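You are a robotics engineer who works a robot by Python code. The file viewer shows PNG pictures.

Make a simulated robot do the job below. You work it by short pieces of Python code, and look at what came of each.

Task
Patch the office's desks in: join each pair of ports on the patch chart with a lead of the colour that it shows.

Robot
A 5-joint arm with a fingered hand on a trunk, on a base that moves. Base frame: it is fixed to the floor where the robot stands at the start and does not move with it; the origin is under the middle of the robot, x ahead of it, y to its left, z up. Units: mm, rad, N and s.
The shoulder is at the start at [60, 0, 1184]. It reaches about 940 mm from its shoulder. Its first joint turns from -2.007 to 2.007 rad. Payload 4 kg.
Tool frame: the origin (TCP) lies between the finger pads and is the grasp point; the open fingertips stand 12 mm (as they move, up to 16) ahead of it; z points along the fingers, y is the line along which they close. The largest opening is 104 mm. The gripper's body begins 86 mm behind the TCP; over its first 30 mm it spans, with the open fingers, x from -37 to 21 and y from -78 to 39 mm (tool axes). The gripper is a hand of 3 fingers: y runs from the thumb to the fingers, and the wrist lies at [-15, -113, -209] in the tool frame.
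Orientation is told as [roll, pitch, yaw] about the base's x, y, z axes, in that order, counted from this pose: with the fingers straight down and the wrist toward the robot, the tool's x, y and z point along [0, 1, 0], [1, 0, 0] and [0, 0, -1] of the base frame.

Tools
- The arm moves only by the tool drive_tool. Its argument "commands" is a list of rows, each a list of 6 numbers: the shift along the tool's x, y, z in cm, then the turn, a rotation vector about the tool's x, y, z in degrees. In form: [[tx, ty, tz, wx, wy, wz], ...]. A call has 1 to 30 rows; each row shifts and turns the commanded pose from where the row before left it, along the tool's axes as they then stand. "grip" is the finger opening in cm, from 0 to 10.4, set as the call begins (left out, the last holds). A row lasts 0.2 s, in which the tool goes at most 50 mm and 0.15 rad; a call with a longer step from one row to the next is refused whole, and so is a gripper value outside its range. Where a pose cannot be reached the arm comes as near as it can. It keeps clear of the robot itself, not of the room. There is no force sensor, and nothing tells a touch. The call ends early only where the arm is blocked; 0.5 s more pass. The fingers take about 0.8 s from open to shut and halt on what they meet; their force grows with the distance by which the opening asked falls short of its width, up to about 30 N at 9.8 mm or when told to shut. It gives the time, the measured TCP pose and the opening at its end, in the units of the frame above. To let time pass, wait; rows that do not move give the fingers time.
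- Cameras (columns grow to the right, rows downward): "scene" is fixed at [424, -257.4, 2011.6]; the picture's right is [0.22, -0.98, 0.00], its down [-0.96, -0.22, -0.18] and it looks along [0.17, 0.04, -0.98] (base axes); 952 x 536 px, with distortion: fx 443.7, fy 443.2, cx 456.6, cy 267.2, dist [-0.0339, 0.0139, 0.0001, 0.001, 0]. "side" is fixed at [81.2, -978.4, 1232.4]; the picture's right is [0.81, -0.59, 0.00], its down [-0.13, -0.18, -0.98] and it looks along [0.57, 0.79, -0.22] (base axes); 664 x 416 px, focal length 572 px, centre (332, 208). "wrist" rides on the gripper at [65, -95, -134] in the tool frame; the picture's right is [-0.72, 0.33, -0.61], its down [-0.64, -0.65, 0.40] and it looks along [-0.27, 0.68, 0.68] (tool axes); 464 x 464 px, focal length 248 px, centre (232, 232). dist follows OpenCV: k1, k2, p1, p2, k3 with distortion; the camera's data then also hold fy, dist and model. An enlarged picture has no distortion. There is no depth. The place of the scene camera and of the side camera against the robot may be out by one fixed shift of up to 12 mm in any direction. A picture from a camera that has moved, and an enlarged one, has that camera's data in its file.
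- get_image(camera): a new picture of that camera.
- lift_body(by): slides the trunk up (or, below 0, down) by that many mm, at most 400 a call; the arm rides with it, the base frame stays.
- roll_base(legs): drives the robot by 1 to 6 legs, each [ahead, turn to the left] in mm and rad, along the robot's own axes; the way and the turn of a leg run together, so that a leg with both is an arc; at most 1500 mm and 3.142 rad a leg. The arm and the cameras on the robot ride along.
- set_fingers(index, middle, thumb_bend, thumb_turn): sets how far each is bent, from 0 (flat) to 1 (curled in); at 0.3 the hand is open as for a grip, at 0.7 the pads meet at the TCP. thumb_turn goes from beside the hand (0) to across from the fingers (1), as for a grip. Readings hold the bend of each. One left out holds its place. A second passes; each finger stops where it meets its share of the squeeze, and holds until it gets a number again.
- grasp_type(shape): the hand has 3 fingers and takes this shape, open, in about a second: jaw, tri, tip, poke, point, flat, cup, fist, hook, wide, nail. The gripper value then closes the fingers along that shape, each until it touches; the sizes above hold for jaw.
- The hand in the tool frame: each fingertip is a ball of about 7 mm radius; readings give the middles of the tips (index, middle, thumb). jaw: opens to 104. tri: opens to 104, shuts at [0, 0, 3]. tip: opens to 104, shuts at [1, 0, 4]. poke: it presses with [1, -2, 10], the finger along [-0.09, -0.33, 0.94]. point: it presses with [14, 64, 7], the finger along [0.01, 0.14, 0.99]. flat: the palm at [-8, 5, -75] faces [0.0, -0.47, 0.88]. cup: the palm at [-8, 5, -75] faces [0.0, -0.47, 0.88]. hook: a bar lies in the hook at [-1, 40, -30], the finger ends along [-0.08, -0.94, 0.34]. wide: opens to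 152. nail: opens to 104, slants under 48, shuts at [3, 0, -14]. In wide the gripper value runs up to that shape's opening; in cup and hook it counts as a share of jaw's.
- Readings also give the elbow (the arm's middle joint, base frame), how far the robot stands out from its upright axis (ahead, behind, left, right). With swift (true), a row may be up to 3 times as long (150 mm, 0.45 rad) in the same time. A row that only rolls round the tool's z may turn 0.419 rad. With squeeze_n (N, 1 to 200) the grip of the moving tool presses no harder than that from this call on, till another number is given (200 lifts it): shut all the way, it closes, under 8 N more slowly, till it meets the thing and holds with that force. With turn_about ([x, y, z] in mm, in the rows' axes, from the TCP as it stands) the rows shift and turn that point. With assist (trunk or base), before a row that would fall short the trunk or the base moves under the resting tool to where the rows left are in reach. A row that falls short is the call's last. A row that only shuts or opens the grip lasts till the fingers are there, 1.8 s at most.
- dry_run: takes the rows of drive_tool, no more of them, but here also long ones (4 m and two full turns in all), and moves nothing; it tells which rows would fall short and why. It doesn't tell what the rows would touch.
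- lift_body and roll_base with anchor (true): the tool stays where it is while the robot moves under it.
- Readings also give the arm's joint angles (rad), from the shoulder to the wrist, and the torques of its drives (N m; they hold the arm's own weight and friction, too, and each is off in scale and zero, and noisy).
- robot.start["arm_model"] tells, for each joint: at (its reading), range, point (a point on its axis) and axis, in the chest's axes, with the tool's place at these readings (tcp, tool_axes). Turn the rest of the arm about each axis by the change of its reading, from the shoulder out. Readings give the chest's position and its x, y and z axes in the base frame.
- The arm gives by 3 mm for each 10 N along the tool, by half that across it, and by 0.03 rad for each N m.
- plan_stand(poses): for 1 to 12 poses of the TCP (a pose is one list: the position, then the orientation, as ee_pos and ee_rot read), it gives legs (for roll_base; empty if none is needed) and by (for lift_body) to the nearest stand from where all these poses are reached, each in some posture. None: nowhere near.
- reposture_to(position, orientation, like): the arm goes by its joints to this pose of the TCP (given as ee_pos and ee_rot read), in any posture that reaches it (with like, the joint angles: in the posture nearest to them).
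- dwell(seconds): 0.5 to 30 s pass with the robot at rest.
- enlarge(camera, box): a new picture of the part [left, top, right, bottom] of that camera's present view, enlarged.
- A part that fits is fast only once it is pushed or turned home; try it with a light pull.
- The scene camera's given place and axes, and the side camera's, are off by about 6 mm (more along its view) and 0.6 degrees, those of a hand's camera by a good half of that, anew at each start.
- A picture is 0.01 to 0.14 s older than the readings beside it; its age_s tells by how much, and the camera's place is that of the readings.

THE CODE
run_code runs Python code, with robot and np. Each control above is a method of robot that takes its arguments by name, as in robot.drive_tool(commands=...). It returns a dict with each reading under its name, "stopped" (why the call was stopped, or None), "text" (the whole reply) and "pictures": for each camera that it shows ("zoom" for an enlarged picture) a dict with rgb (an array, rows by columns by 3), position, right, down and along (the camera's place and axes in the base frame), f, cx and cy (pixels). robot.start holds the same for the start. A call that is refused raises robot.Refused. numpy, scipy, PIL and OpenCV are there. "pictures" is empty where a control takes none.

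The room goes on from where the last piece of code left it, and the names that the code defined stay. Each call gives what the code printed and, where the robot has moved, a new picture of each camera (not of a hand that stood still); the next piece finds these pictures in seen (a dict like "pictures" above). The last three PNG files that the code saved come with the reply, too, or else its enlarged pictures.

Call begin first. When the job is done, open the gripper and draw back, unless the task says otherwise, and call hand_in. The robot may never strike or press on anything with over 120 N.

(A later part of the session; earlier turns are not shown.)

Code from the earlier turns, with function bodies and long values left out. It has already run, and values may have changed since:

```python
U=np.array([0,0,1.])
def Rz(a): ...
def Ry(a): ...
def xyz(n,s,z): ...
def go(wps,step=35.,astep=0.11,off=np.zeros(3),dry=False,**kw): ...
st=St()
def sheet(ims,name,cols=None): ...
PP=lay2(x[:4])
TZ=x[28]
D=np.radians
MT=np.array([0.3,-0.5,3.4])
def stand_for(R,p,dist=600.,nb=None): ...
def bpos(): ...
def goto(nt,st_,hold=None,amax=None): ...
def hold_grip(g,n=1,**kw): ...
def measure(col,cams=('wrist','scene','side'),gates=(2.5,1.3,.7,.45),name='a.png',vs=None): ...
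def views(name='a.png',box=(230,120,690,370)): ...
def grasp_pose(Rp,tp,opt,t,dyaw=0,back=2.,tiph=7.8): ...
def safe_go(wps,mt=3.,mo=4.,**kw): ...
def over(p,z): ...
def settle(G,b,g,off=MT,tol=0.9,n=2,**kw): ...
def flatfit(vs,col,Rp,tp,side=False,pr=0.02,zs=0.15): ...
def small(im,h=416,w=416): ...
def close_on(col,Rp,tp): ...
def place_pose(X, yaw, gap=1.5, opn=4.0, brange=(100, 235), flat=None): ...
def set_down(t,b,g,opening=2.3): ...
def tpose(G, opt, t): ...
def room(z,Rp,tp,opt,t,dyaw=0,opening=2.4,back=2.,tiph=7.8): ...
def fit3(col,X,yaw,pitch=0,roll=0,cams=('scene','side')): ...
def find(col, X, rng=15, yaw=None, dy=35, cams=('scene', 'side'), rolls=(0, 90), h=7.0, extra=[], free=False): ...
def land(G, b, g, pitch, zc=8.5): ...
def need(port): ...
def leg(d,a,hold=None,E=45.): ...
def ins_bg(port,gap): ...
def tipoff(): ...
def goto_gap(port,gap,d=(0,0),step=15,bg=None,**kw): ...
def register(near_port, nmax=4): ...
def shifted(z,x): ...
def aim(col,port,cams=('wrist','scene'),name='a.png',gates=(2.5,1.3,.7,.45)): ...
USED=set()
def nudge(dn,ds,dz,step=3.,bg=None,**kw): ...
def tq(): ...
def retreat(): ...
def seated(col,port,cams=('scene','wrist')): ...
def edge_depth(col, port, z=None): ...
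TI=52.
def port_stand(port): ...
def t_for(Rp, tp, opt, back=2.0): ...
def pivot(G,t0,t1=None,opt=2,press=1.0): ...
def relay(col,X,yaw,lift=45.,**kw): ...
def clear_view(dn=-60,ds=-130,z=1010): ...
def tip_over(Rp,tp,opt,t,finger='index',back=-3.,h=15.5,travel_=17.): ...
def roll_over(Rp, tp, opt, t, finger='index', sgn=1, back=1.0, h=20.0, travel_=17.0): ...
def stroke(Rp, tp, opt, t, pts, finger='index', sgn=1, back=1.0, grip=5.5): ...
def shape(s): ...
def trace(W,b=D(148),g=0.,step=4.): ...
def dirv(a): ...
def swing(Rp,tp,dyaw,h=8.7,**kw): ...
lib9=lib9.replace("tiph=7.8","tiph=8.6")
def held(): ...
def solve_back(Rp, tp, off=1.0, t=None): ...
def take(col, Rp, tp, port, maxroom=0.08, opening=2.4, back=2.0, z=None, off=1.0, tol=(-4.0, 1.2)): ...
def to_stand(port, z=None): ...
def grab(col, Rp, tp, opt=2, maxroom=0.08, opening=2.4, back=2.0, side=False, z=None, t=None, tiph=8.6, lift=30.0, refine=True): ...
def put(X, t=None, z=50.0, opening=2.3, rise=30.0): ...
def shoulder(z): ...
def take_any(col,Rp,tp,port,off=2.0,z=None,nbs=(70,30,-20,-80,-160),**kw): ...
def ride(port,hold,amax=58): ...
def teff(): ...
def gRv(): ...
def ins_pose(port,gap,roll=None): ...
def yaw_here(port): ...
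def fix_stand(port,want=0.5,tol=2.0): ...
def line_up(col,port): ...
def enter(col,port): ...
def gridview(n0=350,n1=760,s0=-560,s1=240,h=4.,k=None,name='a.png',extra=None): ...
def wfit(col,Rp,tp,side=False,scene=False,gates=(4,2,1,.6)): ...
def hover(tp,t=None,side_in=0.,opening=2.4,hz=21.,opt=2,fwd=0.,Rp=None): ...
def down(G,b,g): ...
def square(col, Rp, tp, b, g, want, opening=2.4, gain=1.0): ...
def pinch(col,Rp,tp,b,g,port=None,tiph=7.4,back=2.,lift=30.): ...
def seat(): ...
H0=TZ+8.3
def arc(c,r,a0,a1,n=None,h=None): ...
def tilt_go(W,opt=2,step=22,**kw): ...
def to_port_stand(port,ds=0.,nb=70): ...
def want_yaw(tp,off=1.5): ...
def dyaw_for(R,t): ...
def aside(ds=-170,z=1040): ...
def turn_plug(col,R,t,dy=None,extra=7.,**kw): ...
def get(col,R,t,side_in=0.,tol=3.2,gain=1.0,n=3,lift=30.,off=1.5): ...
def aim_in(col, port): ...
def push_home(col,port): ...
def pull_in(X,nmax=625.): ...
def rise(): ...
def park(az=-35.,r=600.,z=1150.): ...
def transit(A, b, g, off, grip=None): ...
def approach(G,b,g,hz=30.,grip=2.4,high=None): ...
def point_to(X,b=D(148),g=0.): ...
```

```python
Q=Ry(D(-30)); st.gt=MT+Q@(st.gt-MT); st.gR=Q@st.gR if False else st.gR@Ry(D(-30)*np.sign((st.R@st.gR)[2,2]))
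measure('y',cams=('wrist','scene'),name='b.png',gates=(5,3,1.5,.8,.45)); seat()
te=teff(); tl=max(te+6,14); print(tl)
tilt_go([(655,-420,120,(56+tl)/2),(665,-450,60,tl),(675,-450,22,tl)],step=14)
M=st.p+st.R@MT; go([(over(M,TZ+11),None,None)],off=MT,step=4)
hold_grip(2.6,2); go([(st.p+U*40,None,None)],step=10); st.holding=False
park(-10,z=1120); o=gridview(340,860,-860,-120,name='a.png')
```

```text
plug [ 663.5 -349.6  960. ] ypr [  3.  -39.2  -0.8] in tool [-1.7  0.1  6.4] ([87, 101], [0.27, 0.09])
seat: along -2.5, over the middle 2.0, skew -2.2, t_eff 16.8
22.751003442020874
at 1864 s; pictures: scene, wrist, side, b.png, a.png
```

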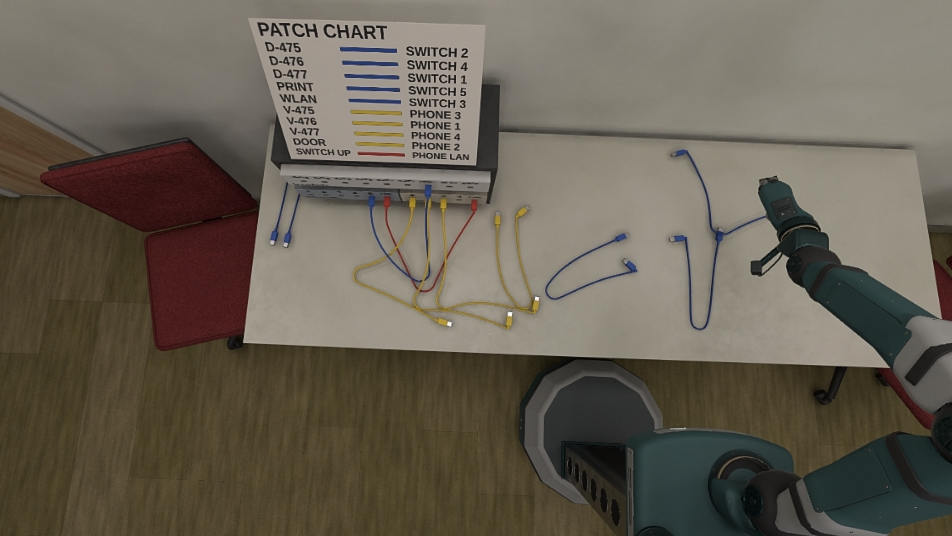

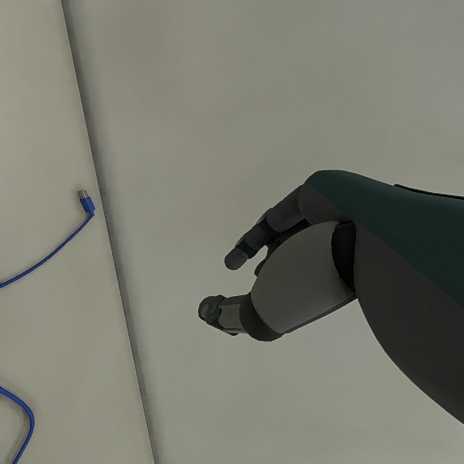

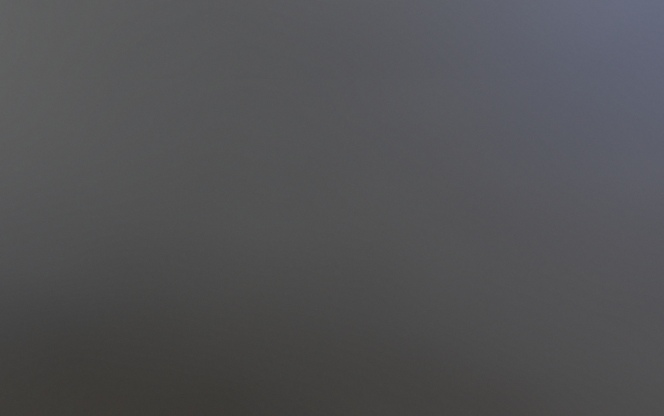

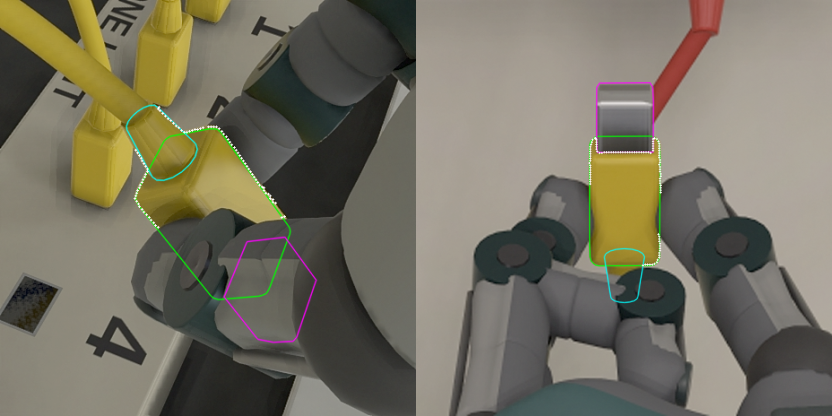

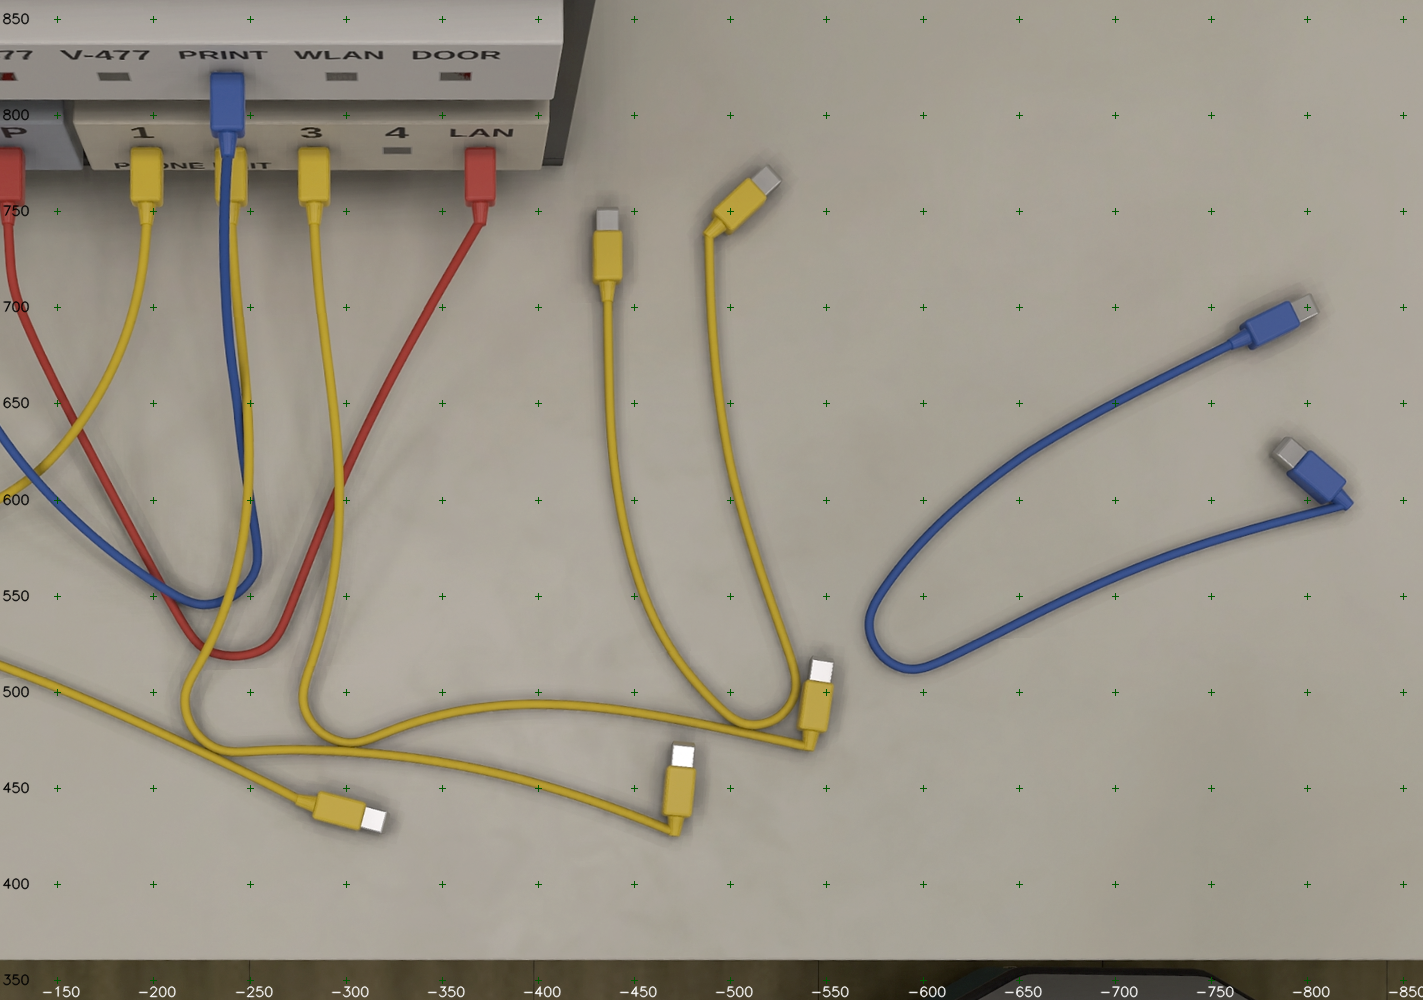

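```python
shoulder(1080)
R,t=find('y',xyz(727,-436,TZ+6),rng=10,yaw=0,dy=15,cams=('scene',),rolls=(0,)); print(want_yaw(t))
get('y',R,t,tol=5.); 
sa=seat(); assert sa[1]<3.2
tilt_go([(700,-425,100,TI),(690,-380,135,TI),(690,-327,125,TI)],step=14)
line_up('y','P4'); seat(); sheet(st.ims,'a.png')
```

```text
found y [ 725.43 -435.89  825.91] ypr [-0.06 -1.89 -1.99] det 0.94 n [159] score 141
-2.58302465895939
hand yaw -4.1
wfit [ 724.79 -435.36  826.09] [-0.23 -0.44 -0.54] [165]
down err [ 0.23  1.68 -0.13]
plug [ 725.4 -433.5  854.2] ypr [-4.7 -2.9 -1.9] in tool [-0.  -0.5  7.6] ([88, 52], [0.14, 0.22])
seat: along -2.7, over the middle 1.8, skew -1.0, t_eff 49.2
seat: along -2.7, over the middle 1.8, skew -1.0, t_eff 49.2
tip [-12.89   0.69  -0.37] ypr [ 2.7 -2.8  1.1] reg 2 ([91, 66], [0.12, 0.1])
tip [-4.55 -0.21  0.31] ypr [ 2.3 -2.5  1.4] reg 2 ([91, 65], [0.11, 0.1])
tip [-1.83  0.47 -0.35] ypr [ 2.  -2.6  1.8] reg 2 ([90, 65], [0.11, 0.11])
seat: along -2.2, over the middle 0.9, skew 0.9, t_eff 49.5
at 1888 s; pictures: scene, wrist, side, b.png, a.png
```

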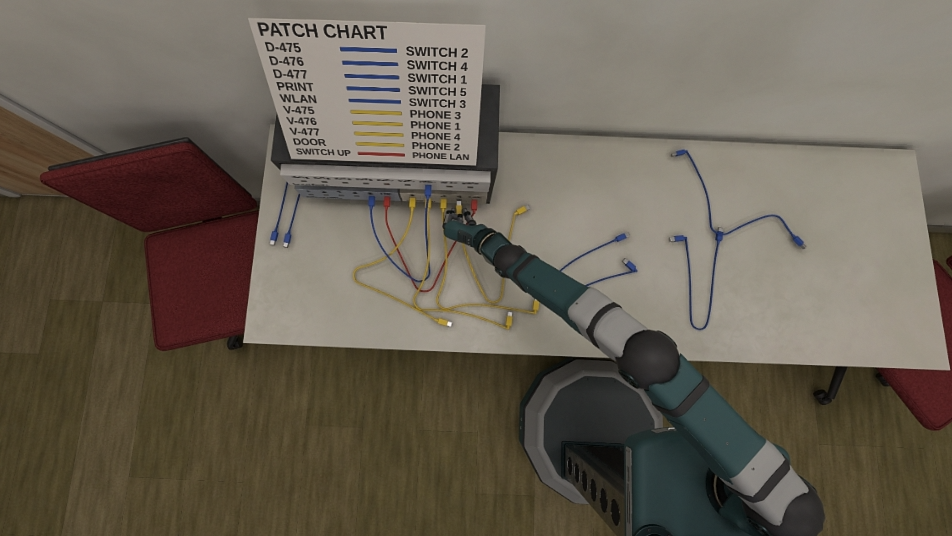

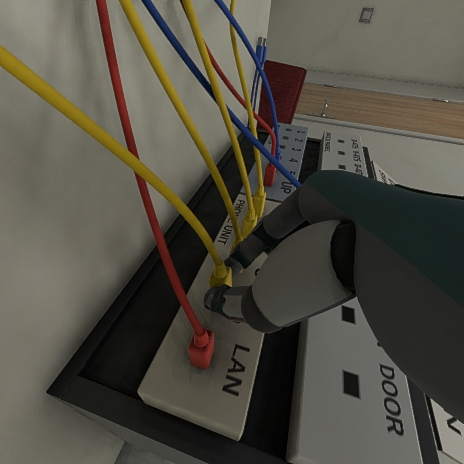

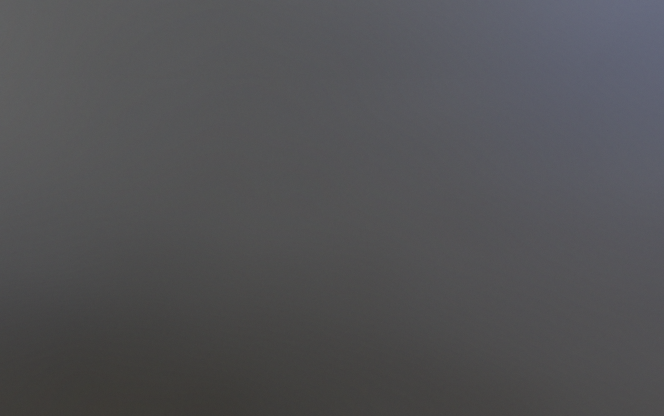

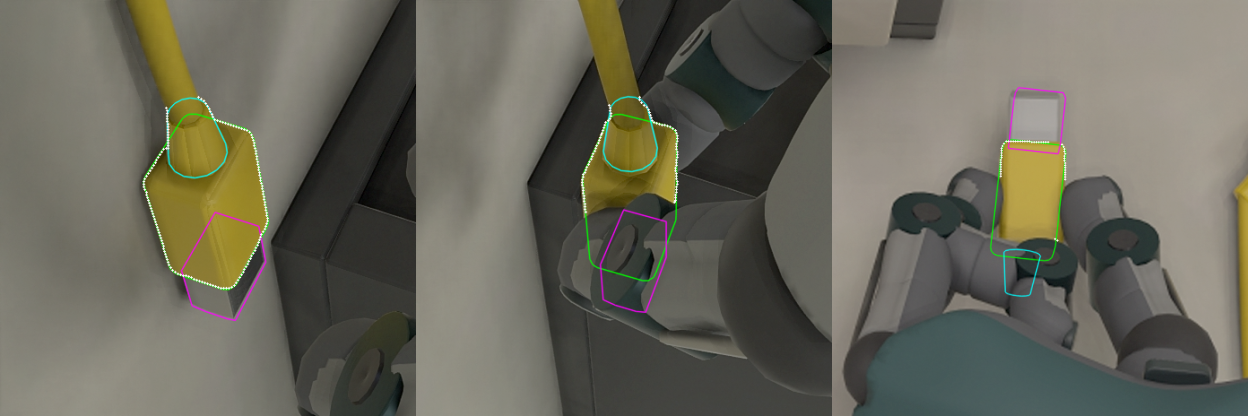

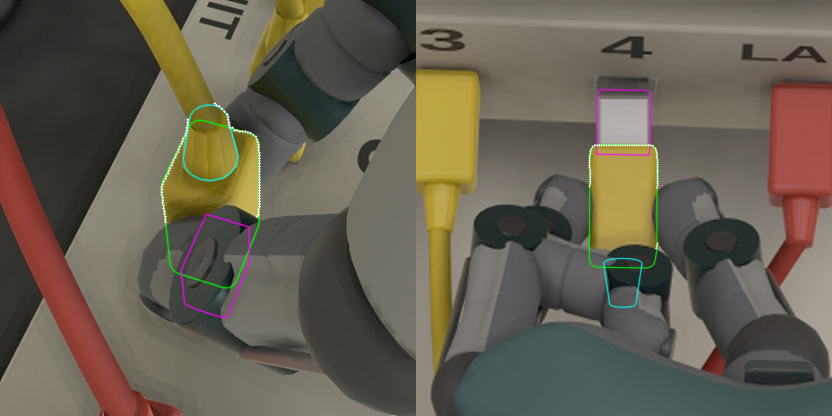

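```python
enter('y','P4'); push_home('y','P4')
park(-10,z=1120); print({p:round(edge_depth(c,p)[0],1) for c,p in (('y','P3'),('r','LAN'),('b','PRINT'))}); o=gridview(340,860,-760,-20,name='b.png')
```

```text
tip [3.37 0.01 0.11] ypr [ 1.2 -1.5  1.6] reg 2 ([91, 57], [0.11, 0.12])
 J1 1.1
tip [ 7.47 -0.08  0.04] ypr [ 0.7 -1.4  1.3] reg 2 ([87, 58], [0.1, 0.12])
 J1 3.2 edge -6.1
tip [ 8.67 -0.06  0.71] ypr [ 0.1 -2.6 -0.6] reg 1 ([89, 55], [0.12, 0.12])
 J1 6.0 edge -4.9
tip [13.47 -0.2   0.64] ypr [-0.2 -0.6  1.7] reg 1 ([89, 53], [0.09, 0.12])
 J1 8.3 edge 0.3
 pull J1 -1.7 edge 0.3
P4 edge after release -0.0
{'P3': np.float64(0.2), 'LAN': np.float64(0.1), 'PRINT': np.float64(-0.0)}
at 1907 s; pictures: scene, wrist, side, a.png, b.png
```

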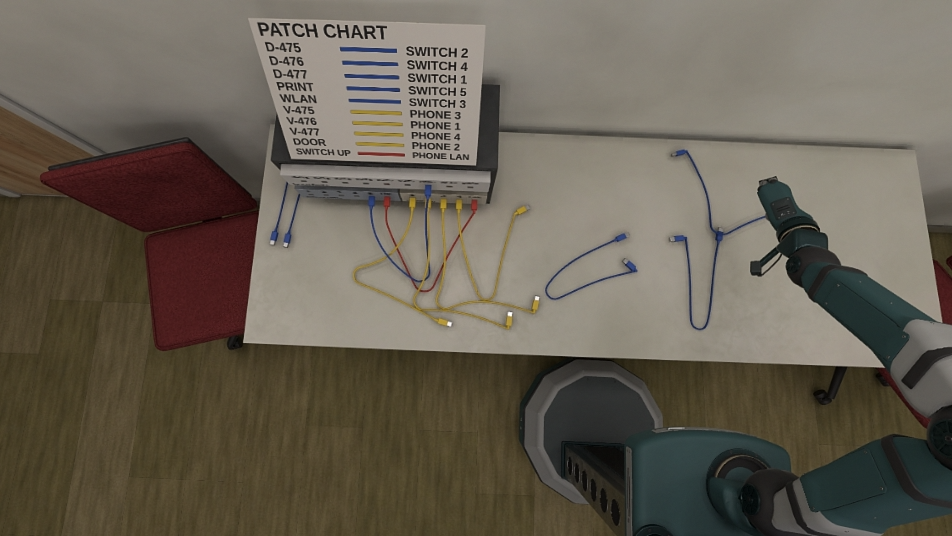

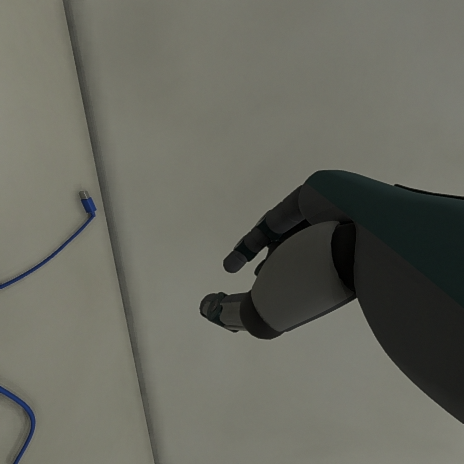

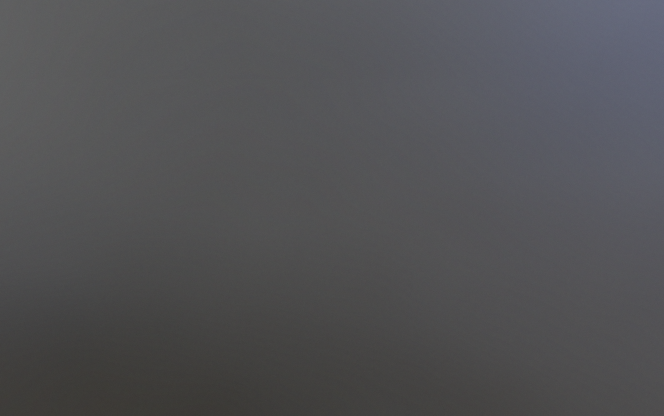

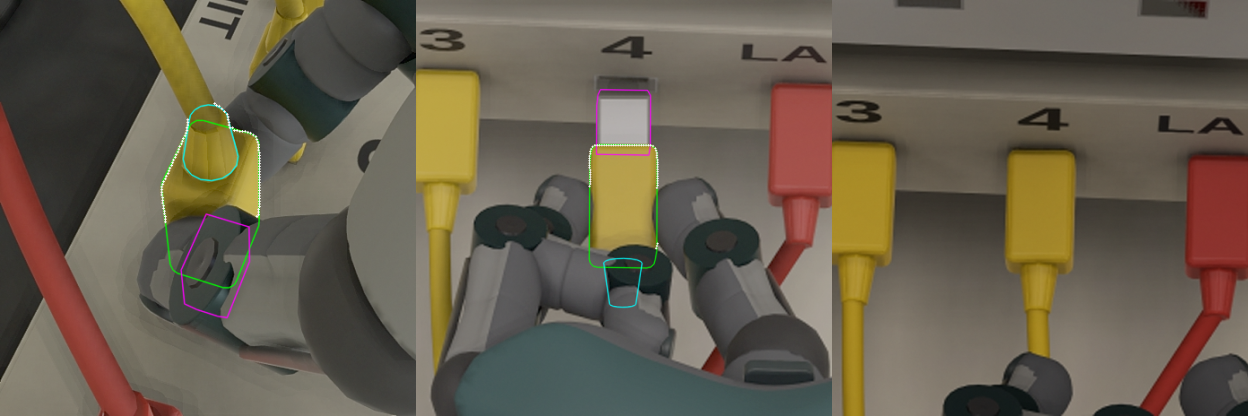

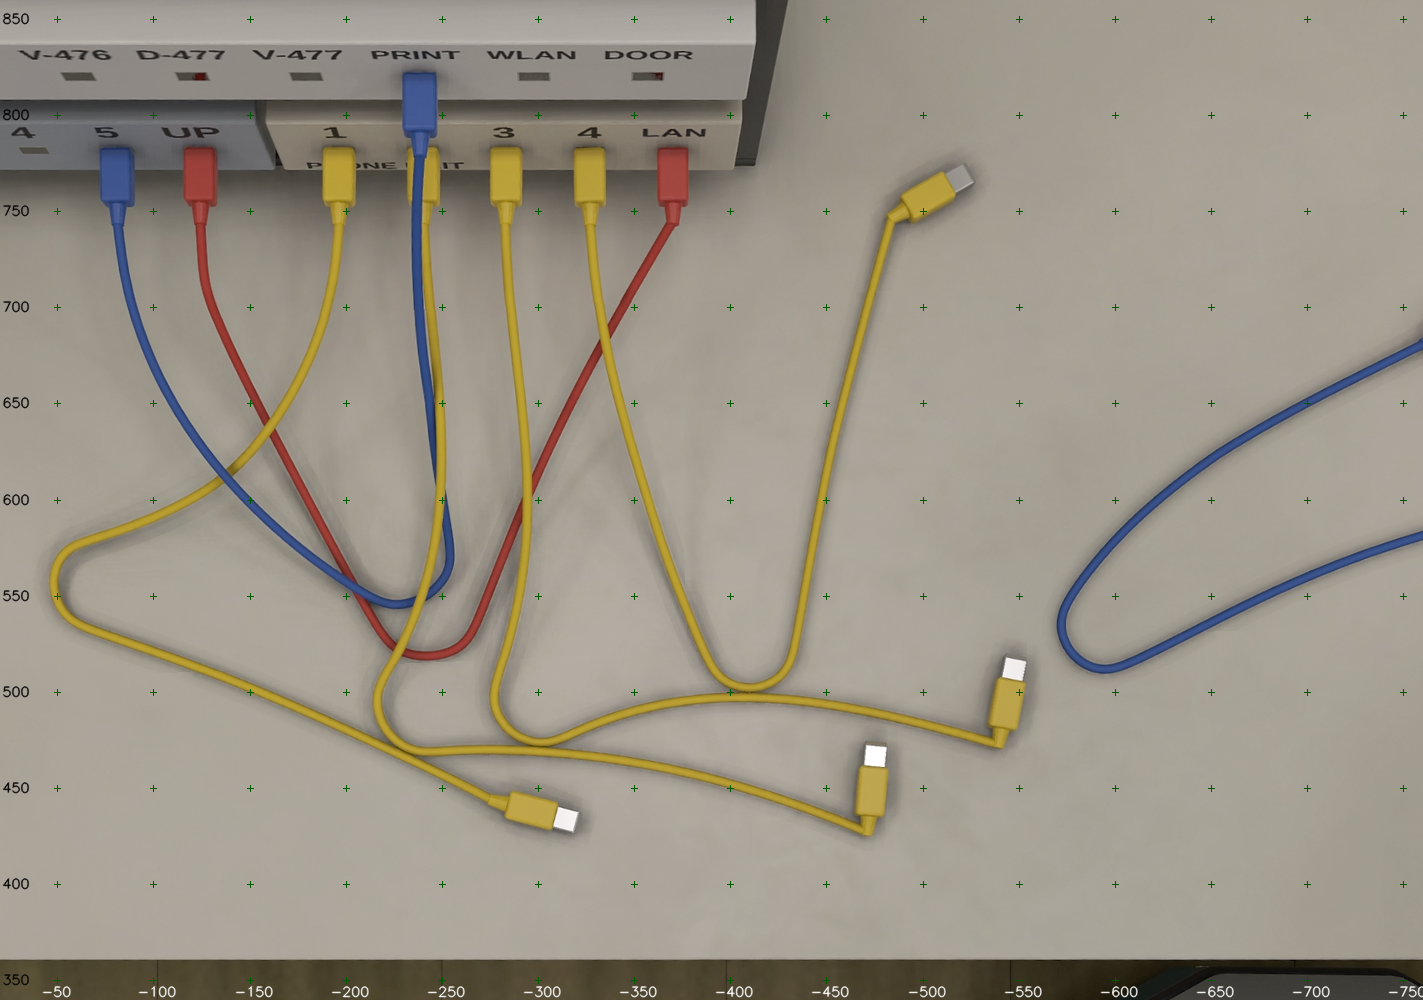

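```python
to_port_stand('V477'); shoulder(1130); park(-15,z=1100)
R,t=find('y',xyz(758,-503,TZ+6),rng=10,yaw=-60,dy=15,cams=('scene',),rolls=(0,90)); sheet(st.fims,'b.png')
R,t=turn_plug('y',R,t,extra=16); print(want_yaw(t)); sheet(st.fims,'a.png')
```

```text
base [  70.51 -765.39    0.01]
found y [ 756.69 -501.81  825.91] ypr [-60.47  -0.56  -0.65] det 0.95 n [144] score 132
swing by 44
down err [ 0.12 -0.37  0.58]
found y [ 767.49 -484.83  825.91] ypr [-4.46 -2.28 -2.9 ] det 0.94 n [158] score 140
-16.40595600131551
at 1950 s; pictures: scene, wrist, side, b.png, a.png
```

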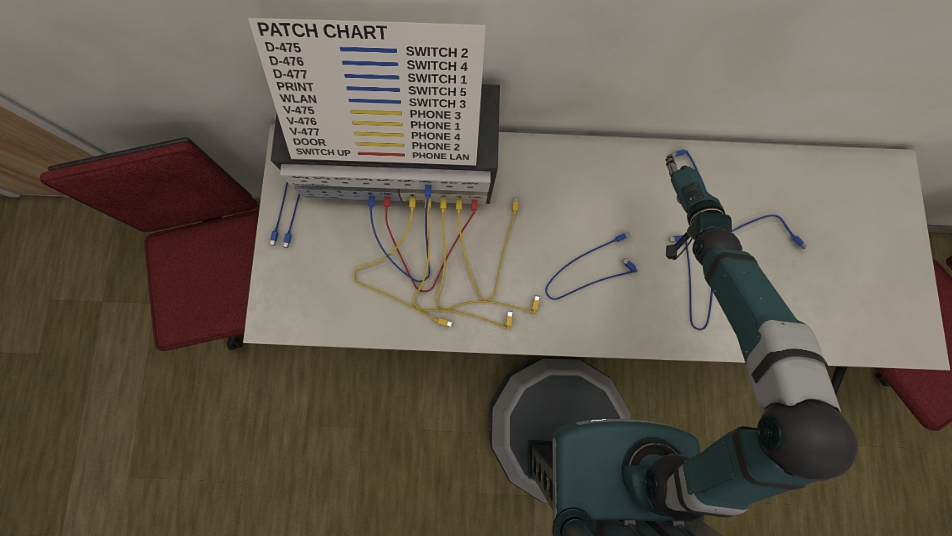

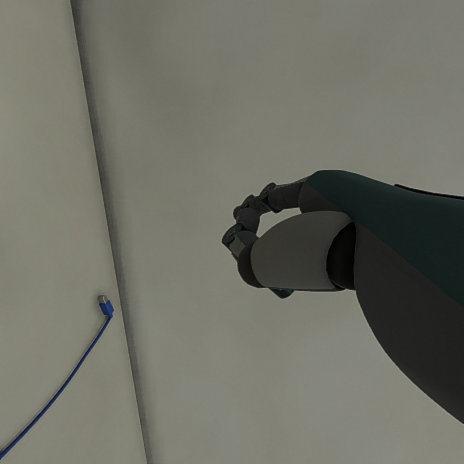

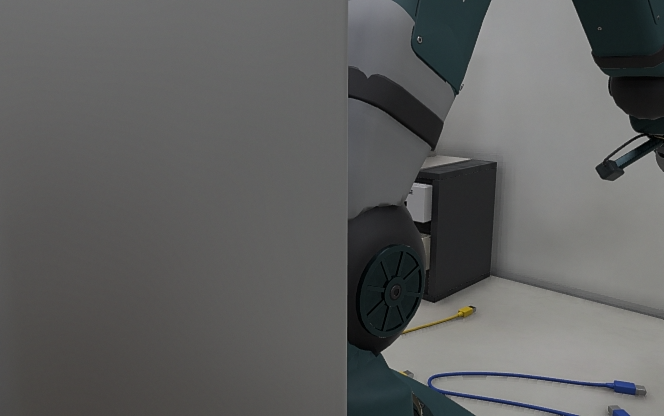

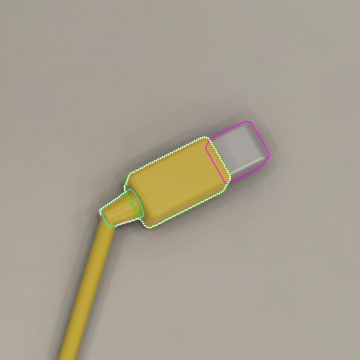

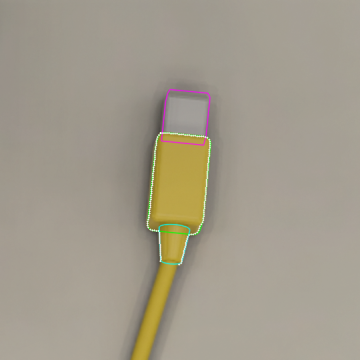

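```python
get('y',R,t); assert seat()[1]<3.3
tilt_go([(690,-480,110,TI),(650,-400,215,TI),(650,-300,230,TI),(670,-203,205,TI)],step=18)
line_up('y','V477'); seat(); sheet(st.ims,'a.png')
```

```text
Traceback (most recent call last):
  File "code153", line 1, in <module>
    get('y',R,t); assert seat()[1]<3.3
    ~~~^^^^^^^^^
RuntimeError: clearance [76.36  3.93] at [ 774.24 -484.27  900.84]
at 1954 s; pictures: scene, wrist, side
```

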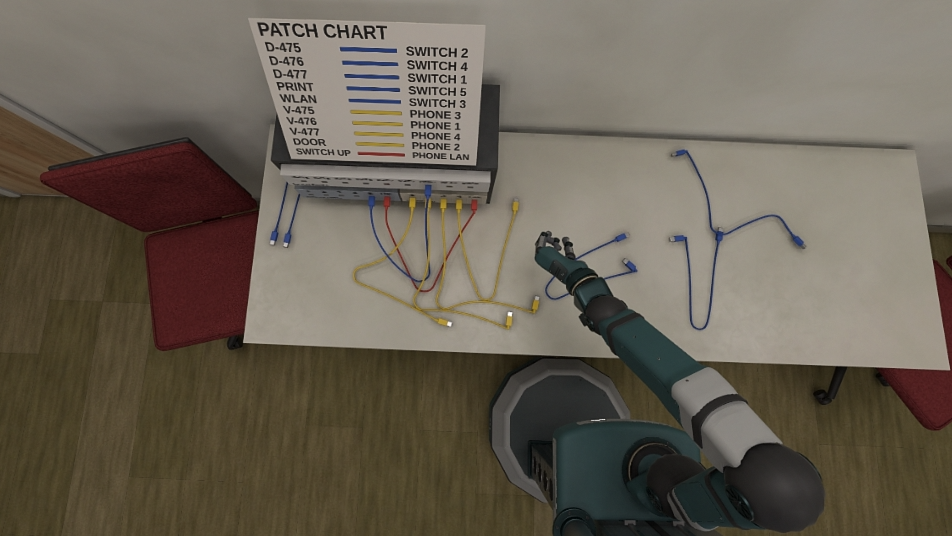

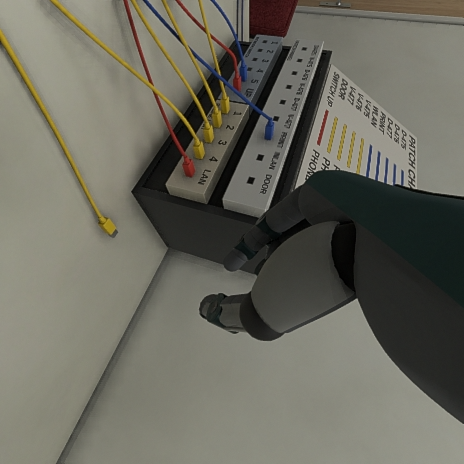

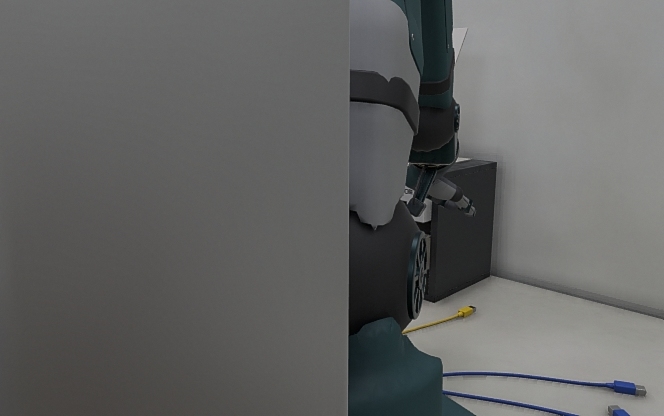

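```python
src=lib9[lib9.index('def clearance'):lib9.index('CH0=778')].replace('[750,-425,TZ]','[750,-418,TZ]'); exec(src)
get('y',R,t); assert seat()[1]<3.3
tilt_go([(690,-490,110,TI),(650,-400,215,TI),(650,-300,230,TI),(670,-203,205,TI)],step=18)
line_up('y','V477'); seat(); sheet(st.ims,'a.png')
```

```text
hand yaw -18.3
wfit [ 766.95 -484.36  825.82] [-4.34 -0.02 -0.47] [155]
down err [-0.68 -0.56  0.16]
wfit [ 768.04 -488.49  825.76] [-14.2   -0.15   0.07] [169]
wfit [ 766.45 -489.12  826.13] [-13.68   0.32  -0.02] [167, 48]
err [ 1.14 -0.24  0.66]
plug [ 766.1 -487.3  853.8] ypr [-20.6  -0.5  -2.6] in tool [0.4 0.8 6.4] ([94, 56], [0.15, 0.16])
seat: along -1.9, over the middle 1.3, skew -2.6, t_eff 51.6
seat: along -1.9, over the middle 1.3, skew -2.6, t_eff 51.6
tip [-11.63  -0.04  -1.25] ypr [ 1.  -0.1  4. ] reg 2 ([93, 73], [0.12, 0.15])
tip [-10.99   0.39  -0.29] ypr [1.8 0.3 0.3] reg 1 ([94, 65], [0.12, 0.11])
tip [-4.71  0.8   0.62] ypr [ 2.3  0.1 -0.1] reg 2 ([92, 67], [0.11, 0.13])
tip [-2.23  0.21 -0.11] ypr [ 2.6  0.2 -0.2] reg 2 ([91, 66], [0.1, 0.12])
seat: along -0.6, over the middle 2.4, skew 0.6, t_eff 51.6
at 1979 s; pictures: scene, wrist, side, b.png, a.png
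```

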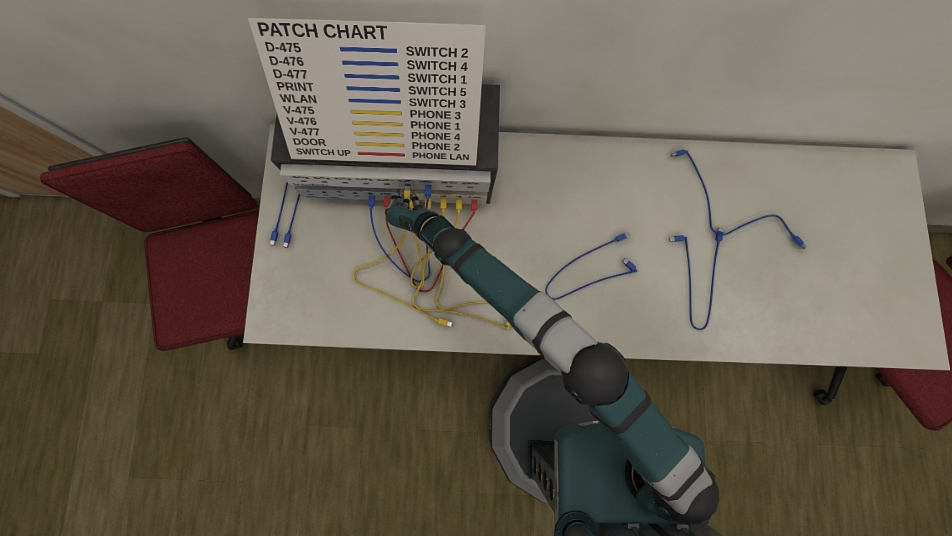

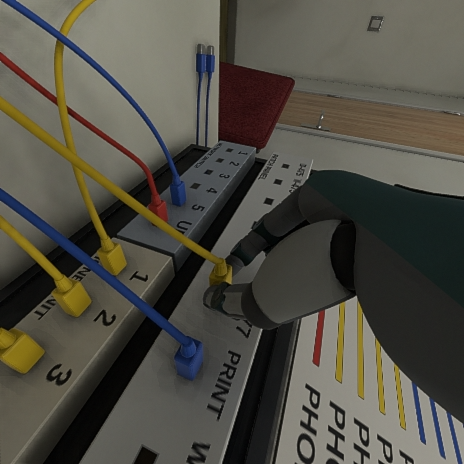

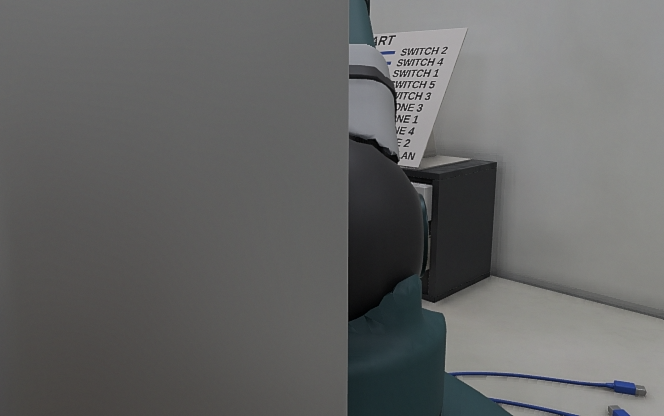

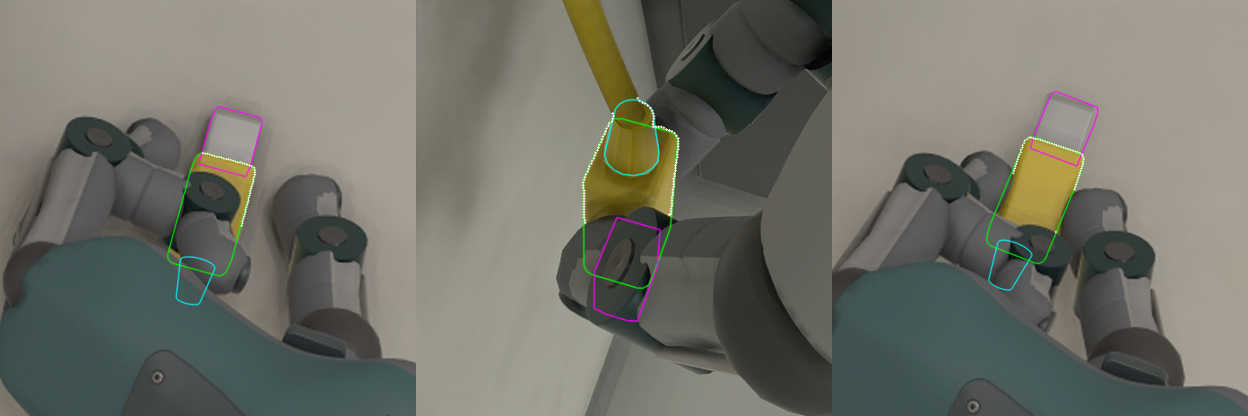

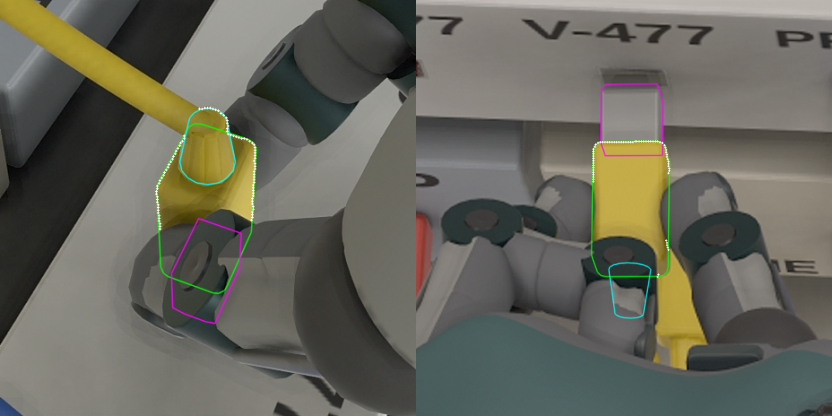

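```python
enter('y','V477'); push_home('y','V477')
park(-15,z=1150); COL={'UP':'r','LAN':'r',**{p:'y' for p in ('P1','P2','P3','P4','V475','V476','V477','DOOR')},**{p:'b' for p in ('S1','S2','S3','S4','S5','D475','D476','D477','PRINT','WLAN')}}
def edges(): print({p:round(float(edge_depth(COL[p],p)[0]),1) for p in PP if p in USED})
edges(); o=gridview(330,850,-620,240,name='b.png')
```

```text
tip [ 3.3   0.01 -0.16] ypr [ 2.   1.  -2.2] reg 2 ([92, 69], [0.09, 0.14])
 J1 0.7
tip [ 6.31 -0.09 -0.03] ypr [ 1.9  0.9 -2.2] reg 2 ([92, 63], [0.1, 0.13])
 J1 2.9 edge -7.0
tip [ 8.35 -0.1  -0.15] ypr [ 0.7  0.9 -1.7] reg 2 ([90, 68], [0.1, 0.14])
 J1 5.8 edge -4.9
tip [13.4  -0.16  0.2 ] ypr [-0.2  0.7 -1.3] reg 3 ([96, 69], [0.1, 0.16])
 J1 7.1 edge 0.2
 pull J1 0.5 edge 0.1
V477 edge after release 0.1
{'V477': 0.1, 'PRINT': -0.0, 'S5': -0.0, 'UP': 0.1, 'P1': 0.1, 'P2': -13.6, 'P3': 0.2, 'P4': -0.0, 'LAN': 0.1}
at 1996 s; pictures: scene, wrist, side, a.png, b.png
```

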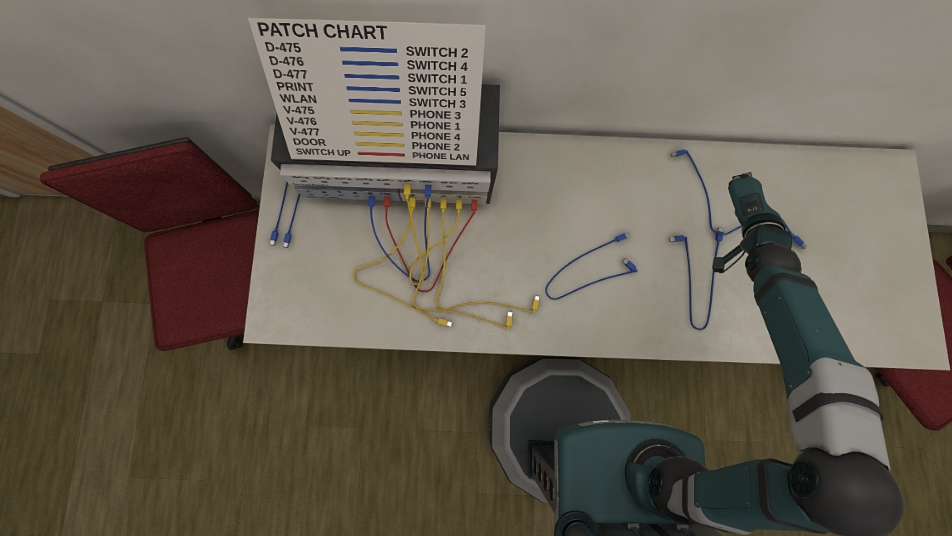

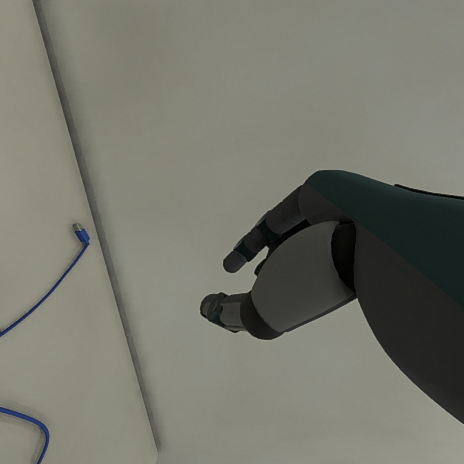

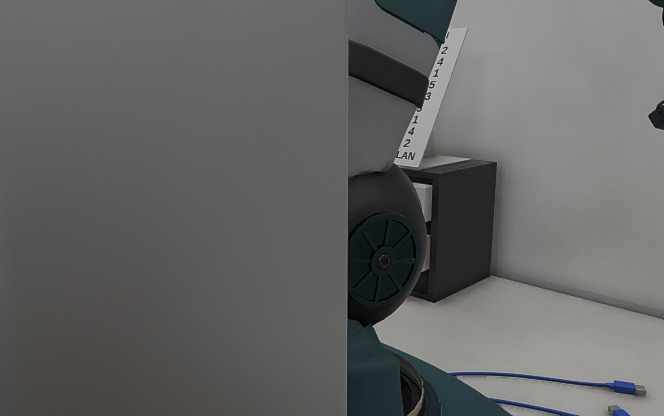

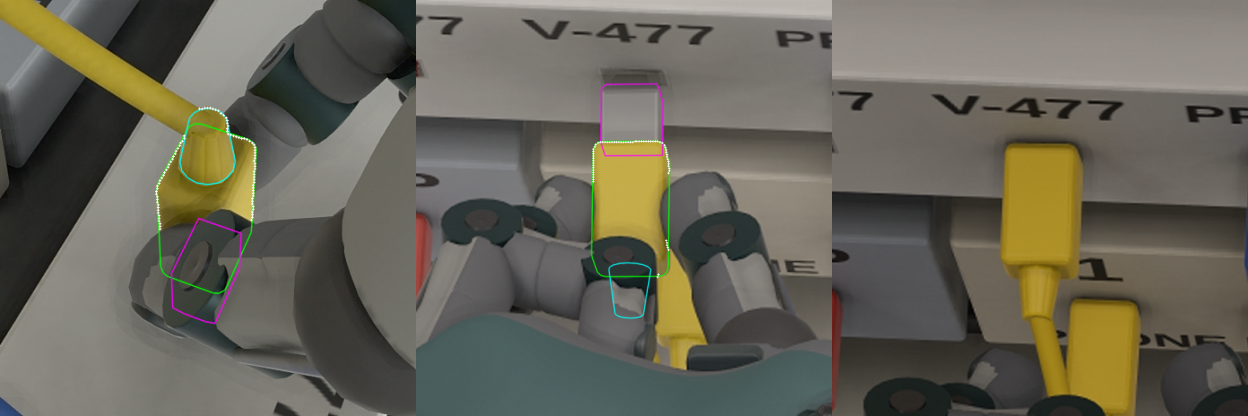

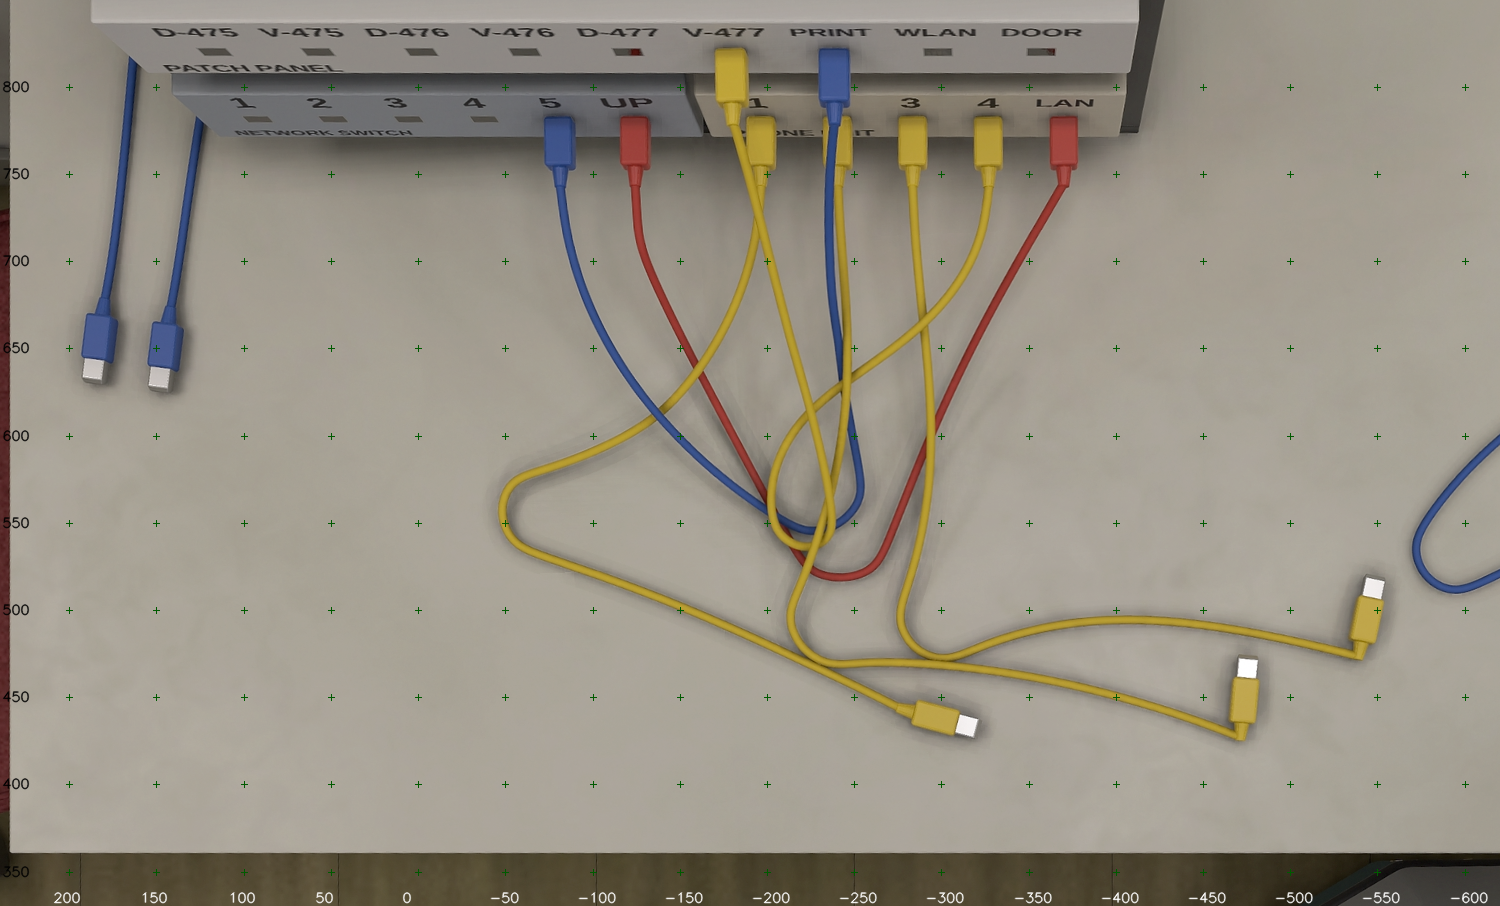

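```python
R,t=find('b',xyz(650,144,TZ+6),rng=8,yaw=173,dy=15,cams=('scene',),rolls=(0,))
Rr=R@Rz(np.pi); Rg,G=grasp_pose(Rr,t,2,TI,-1); nb,sb,k=stand_for(Rg,G-Rg@MT,nb=20); print(nb,sb,k)
park(0,z=1120); goto(nb,sb); shoulder(1180); print(bpos())
trace([xyz(560,-30,H0),xyz(545,-60,H0),xyz(505,-128,H0)],step=6)
b,g,y=hover(t,Rp=Rr); R2,t2=wfit('b',R,t,scene=True); sheet(st.pims,'a.png')
```

```text
found b [650.7  144.27 825.91] ypr [173.52  -1.36   0.3 ] det 0.89 n [162] score 153
20 -238.19884076320477 492.5126497268966
(np.float64(18.734159462451856), np.float64(-238.72731571656274), np.float64(0.015466949644263206))
down err [ 1.86  0.79 -2.35]
hand yaw -7.7
wfit [650.53 144.36 826.34] [172.11   0.07  -0.77] [167, 93]
at 2038 s; pictures: scene, wrist, side, a.png
```

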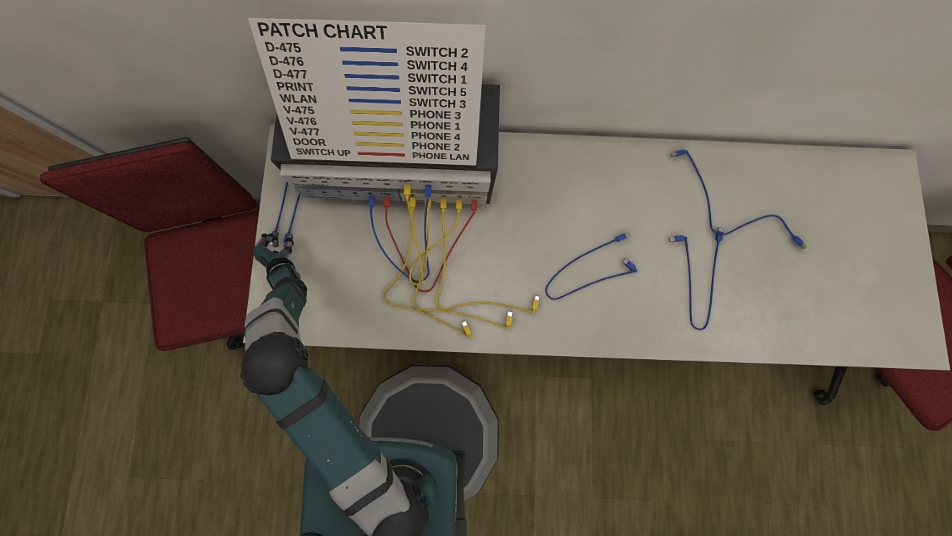

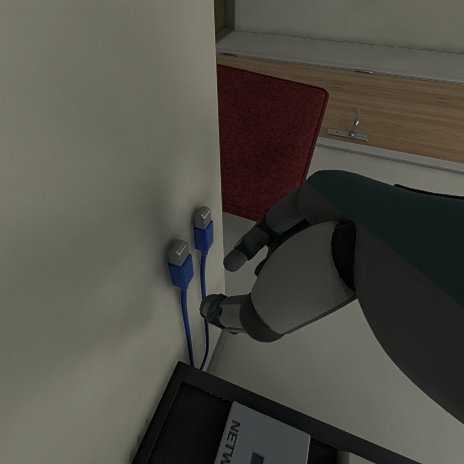

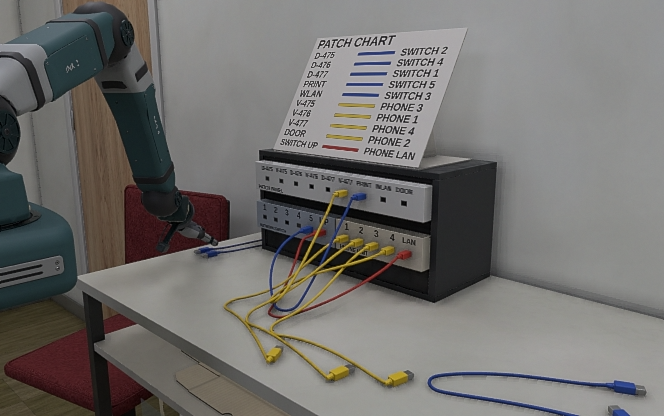

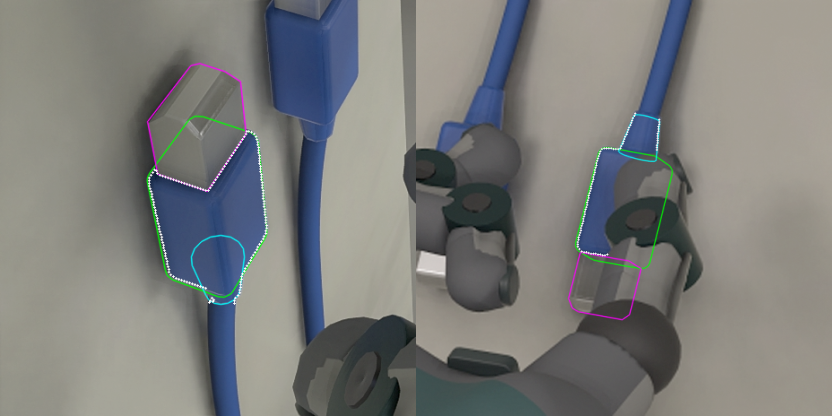

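```python
pinch('b',R,t,b,g,back=0.,lift=0,tiph=8.)
go([(st.p+U*8,None,None)],step=4)
safe_go([(xyz(420,150,TZ+16),None,None)],off=MT,step=12); print(held())
M=st.p+st.R@MT; go([(over(M,TZ+9),None,None)],off=MT,step=4); hold_grip(2.4,2); go([(st.p+U*40,None,None)],step=10); st.holding=False
park(-20,z=1150); o=gridview(330,800,-400,240,name='a.png')
```

```text
down err [ 0.53 -0.03 -0.53]
True
at 2058 s; pictures: scene, wrist, side, a.png
```

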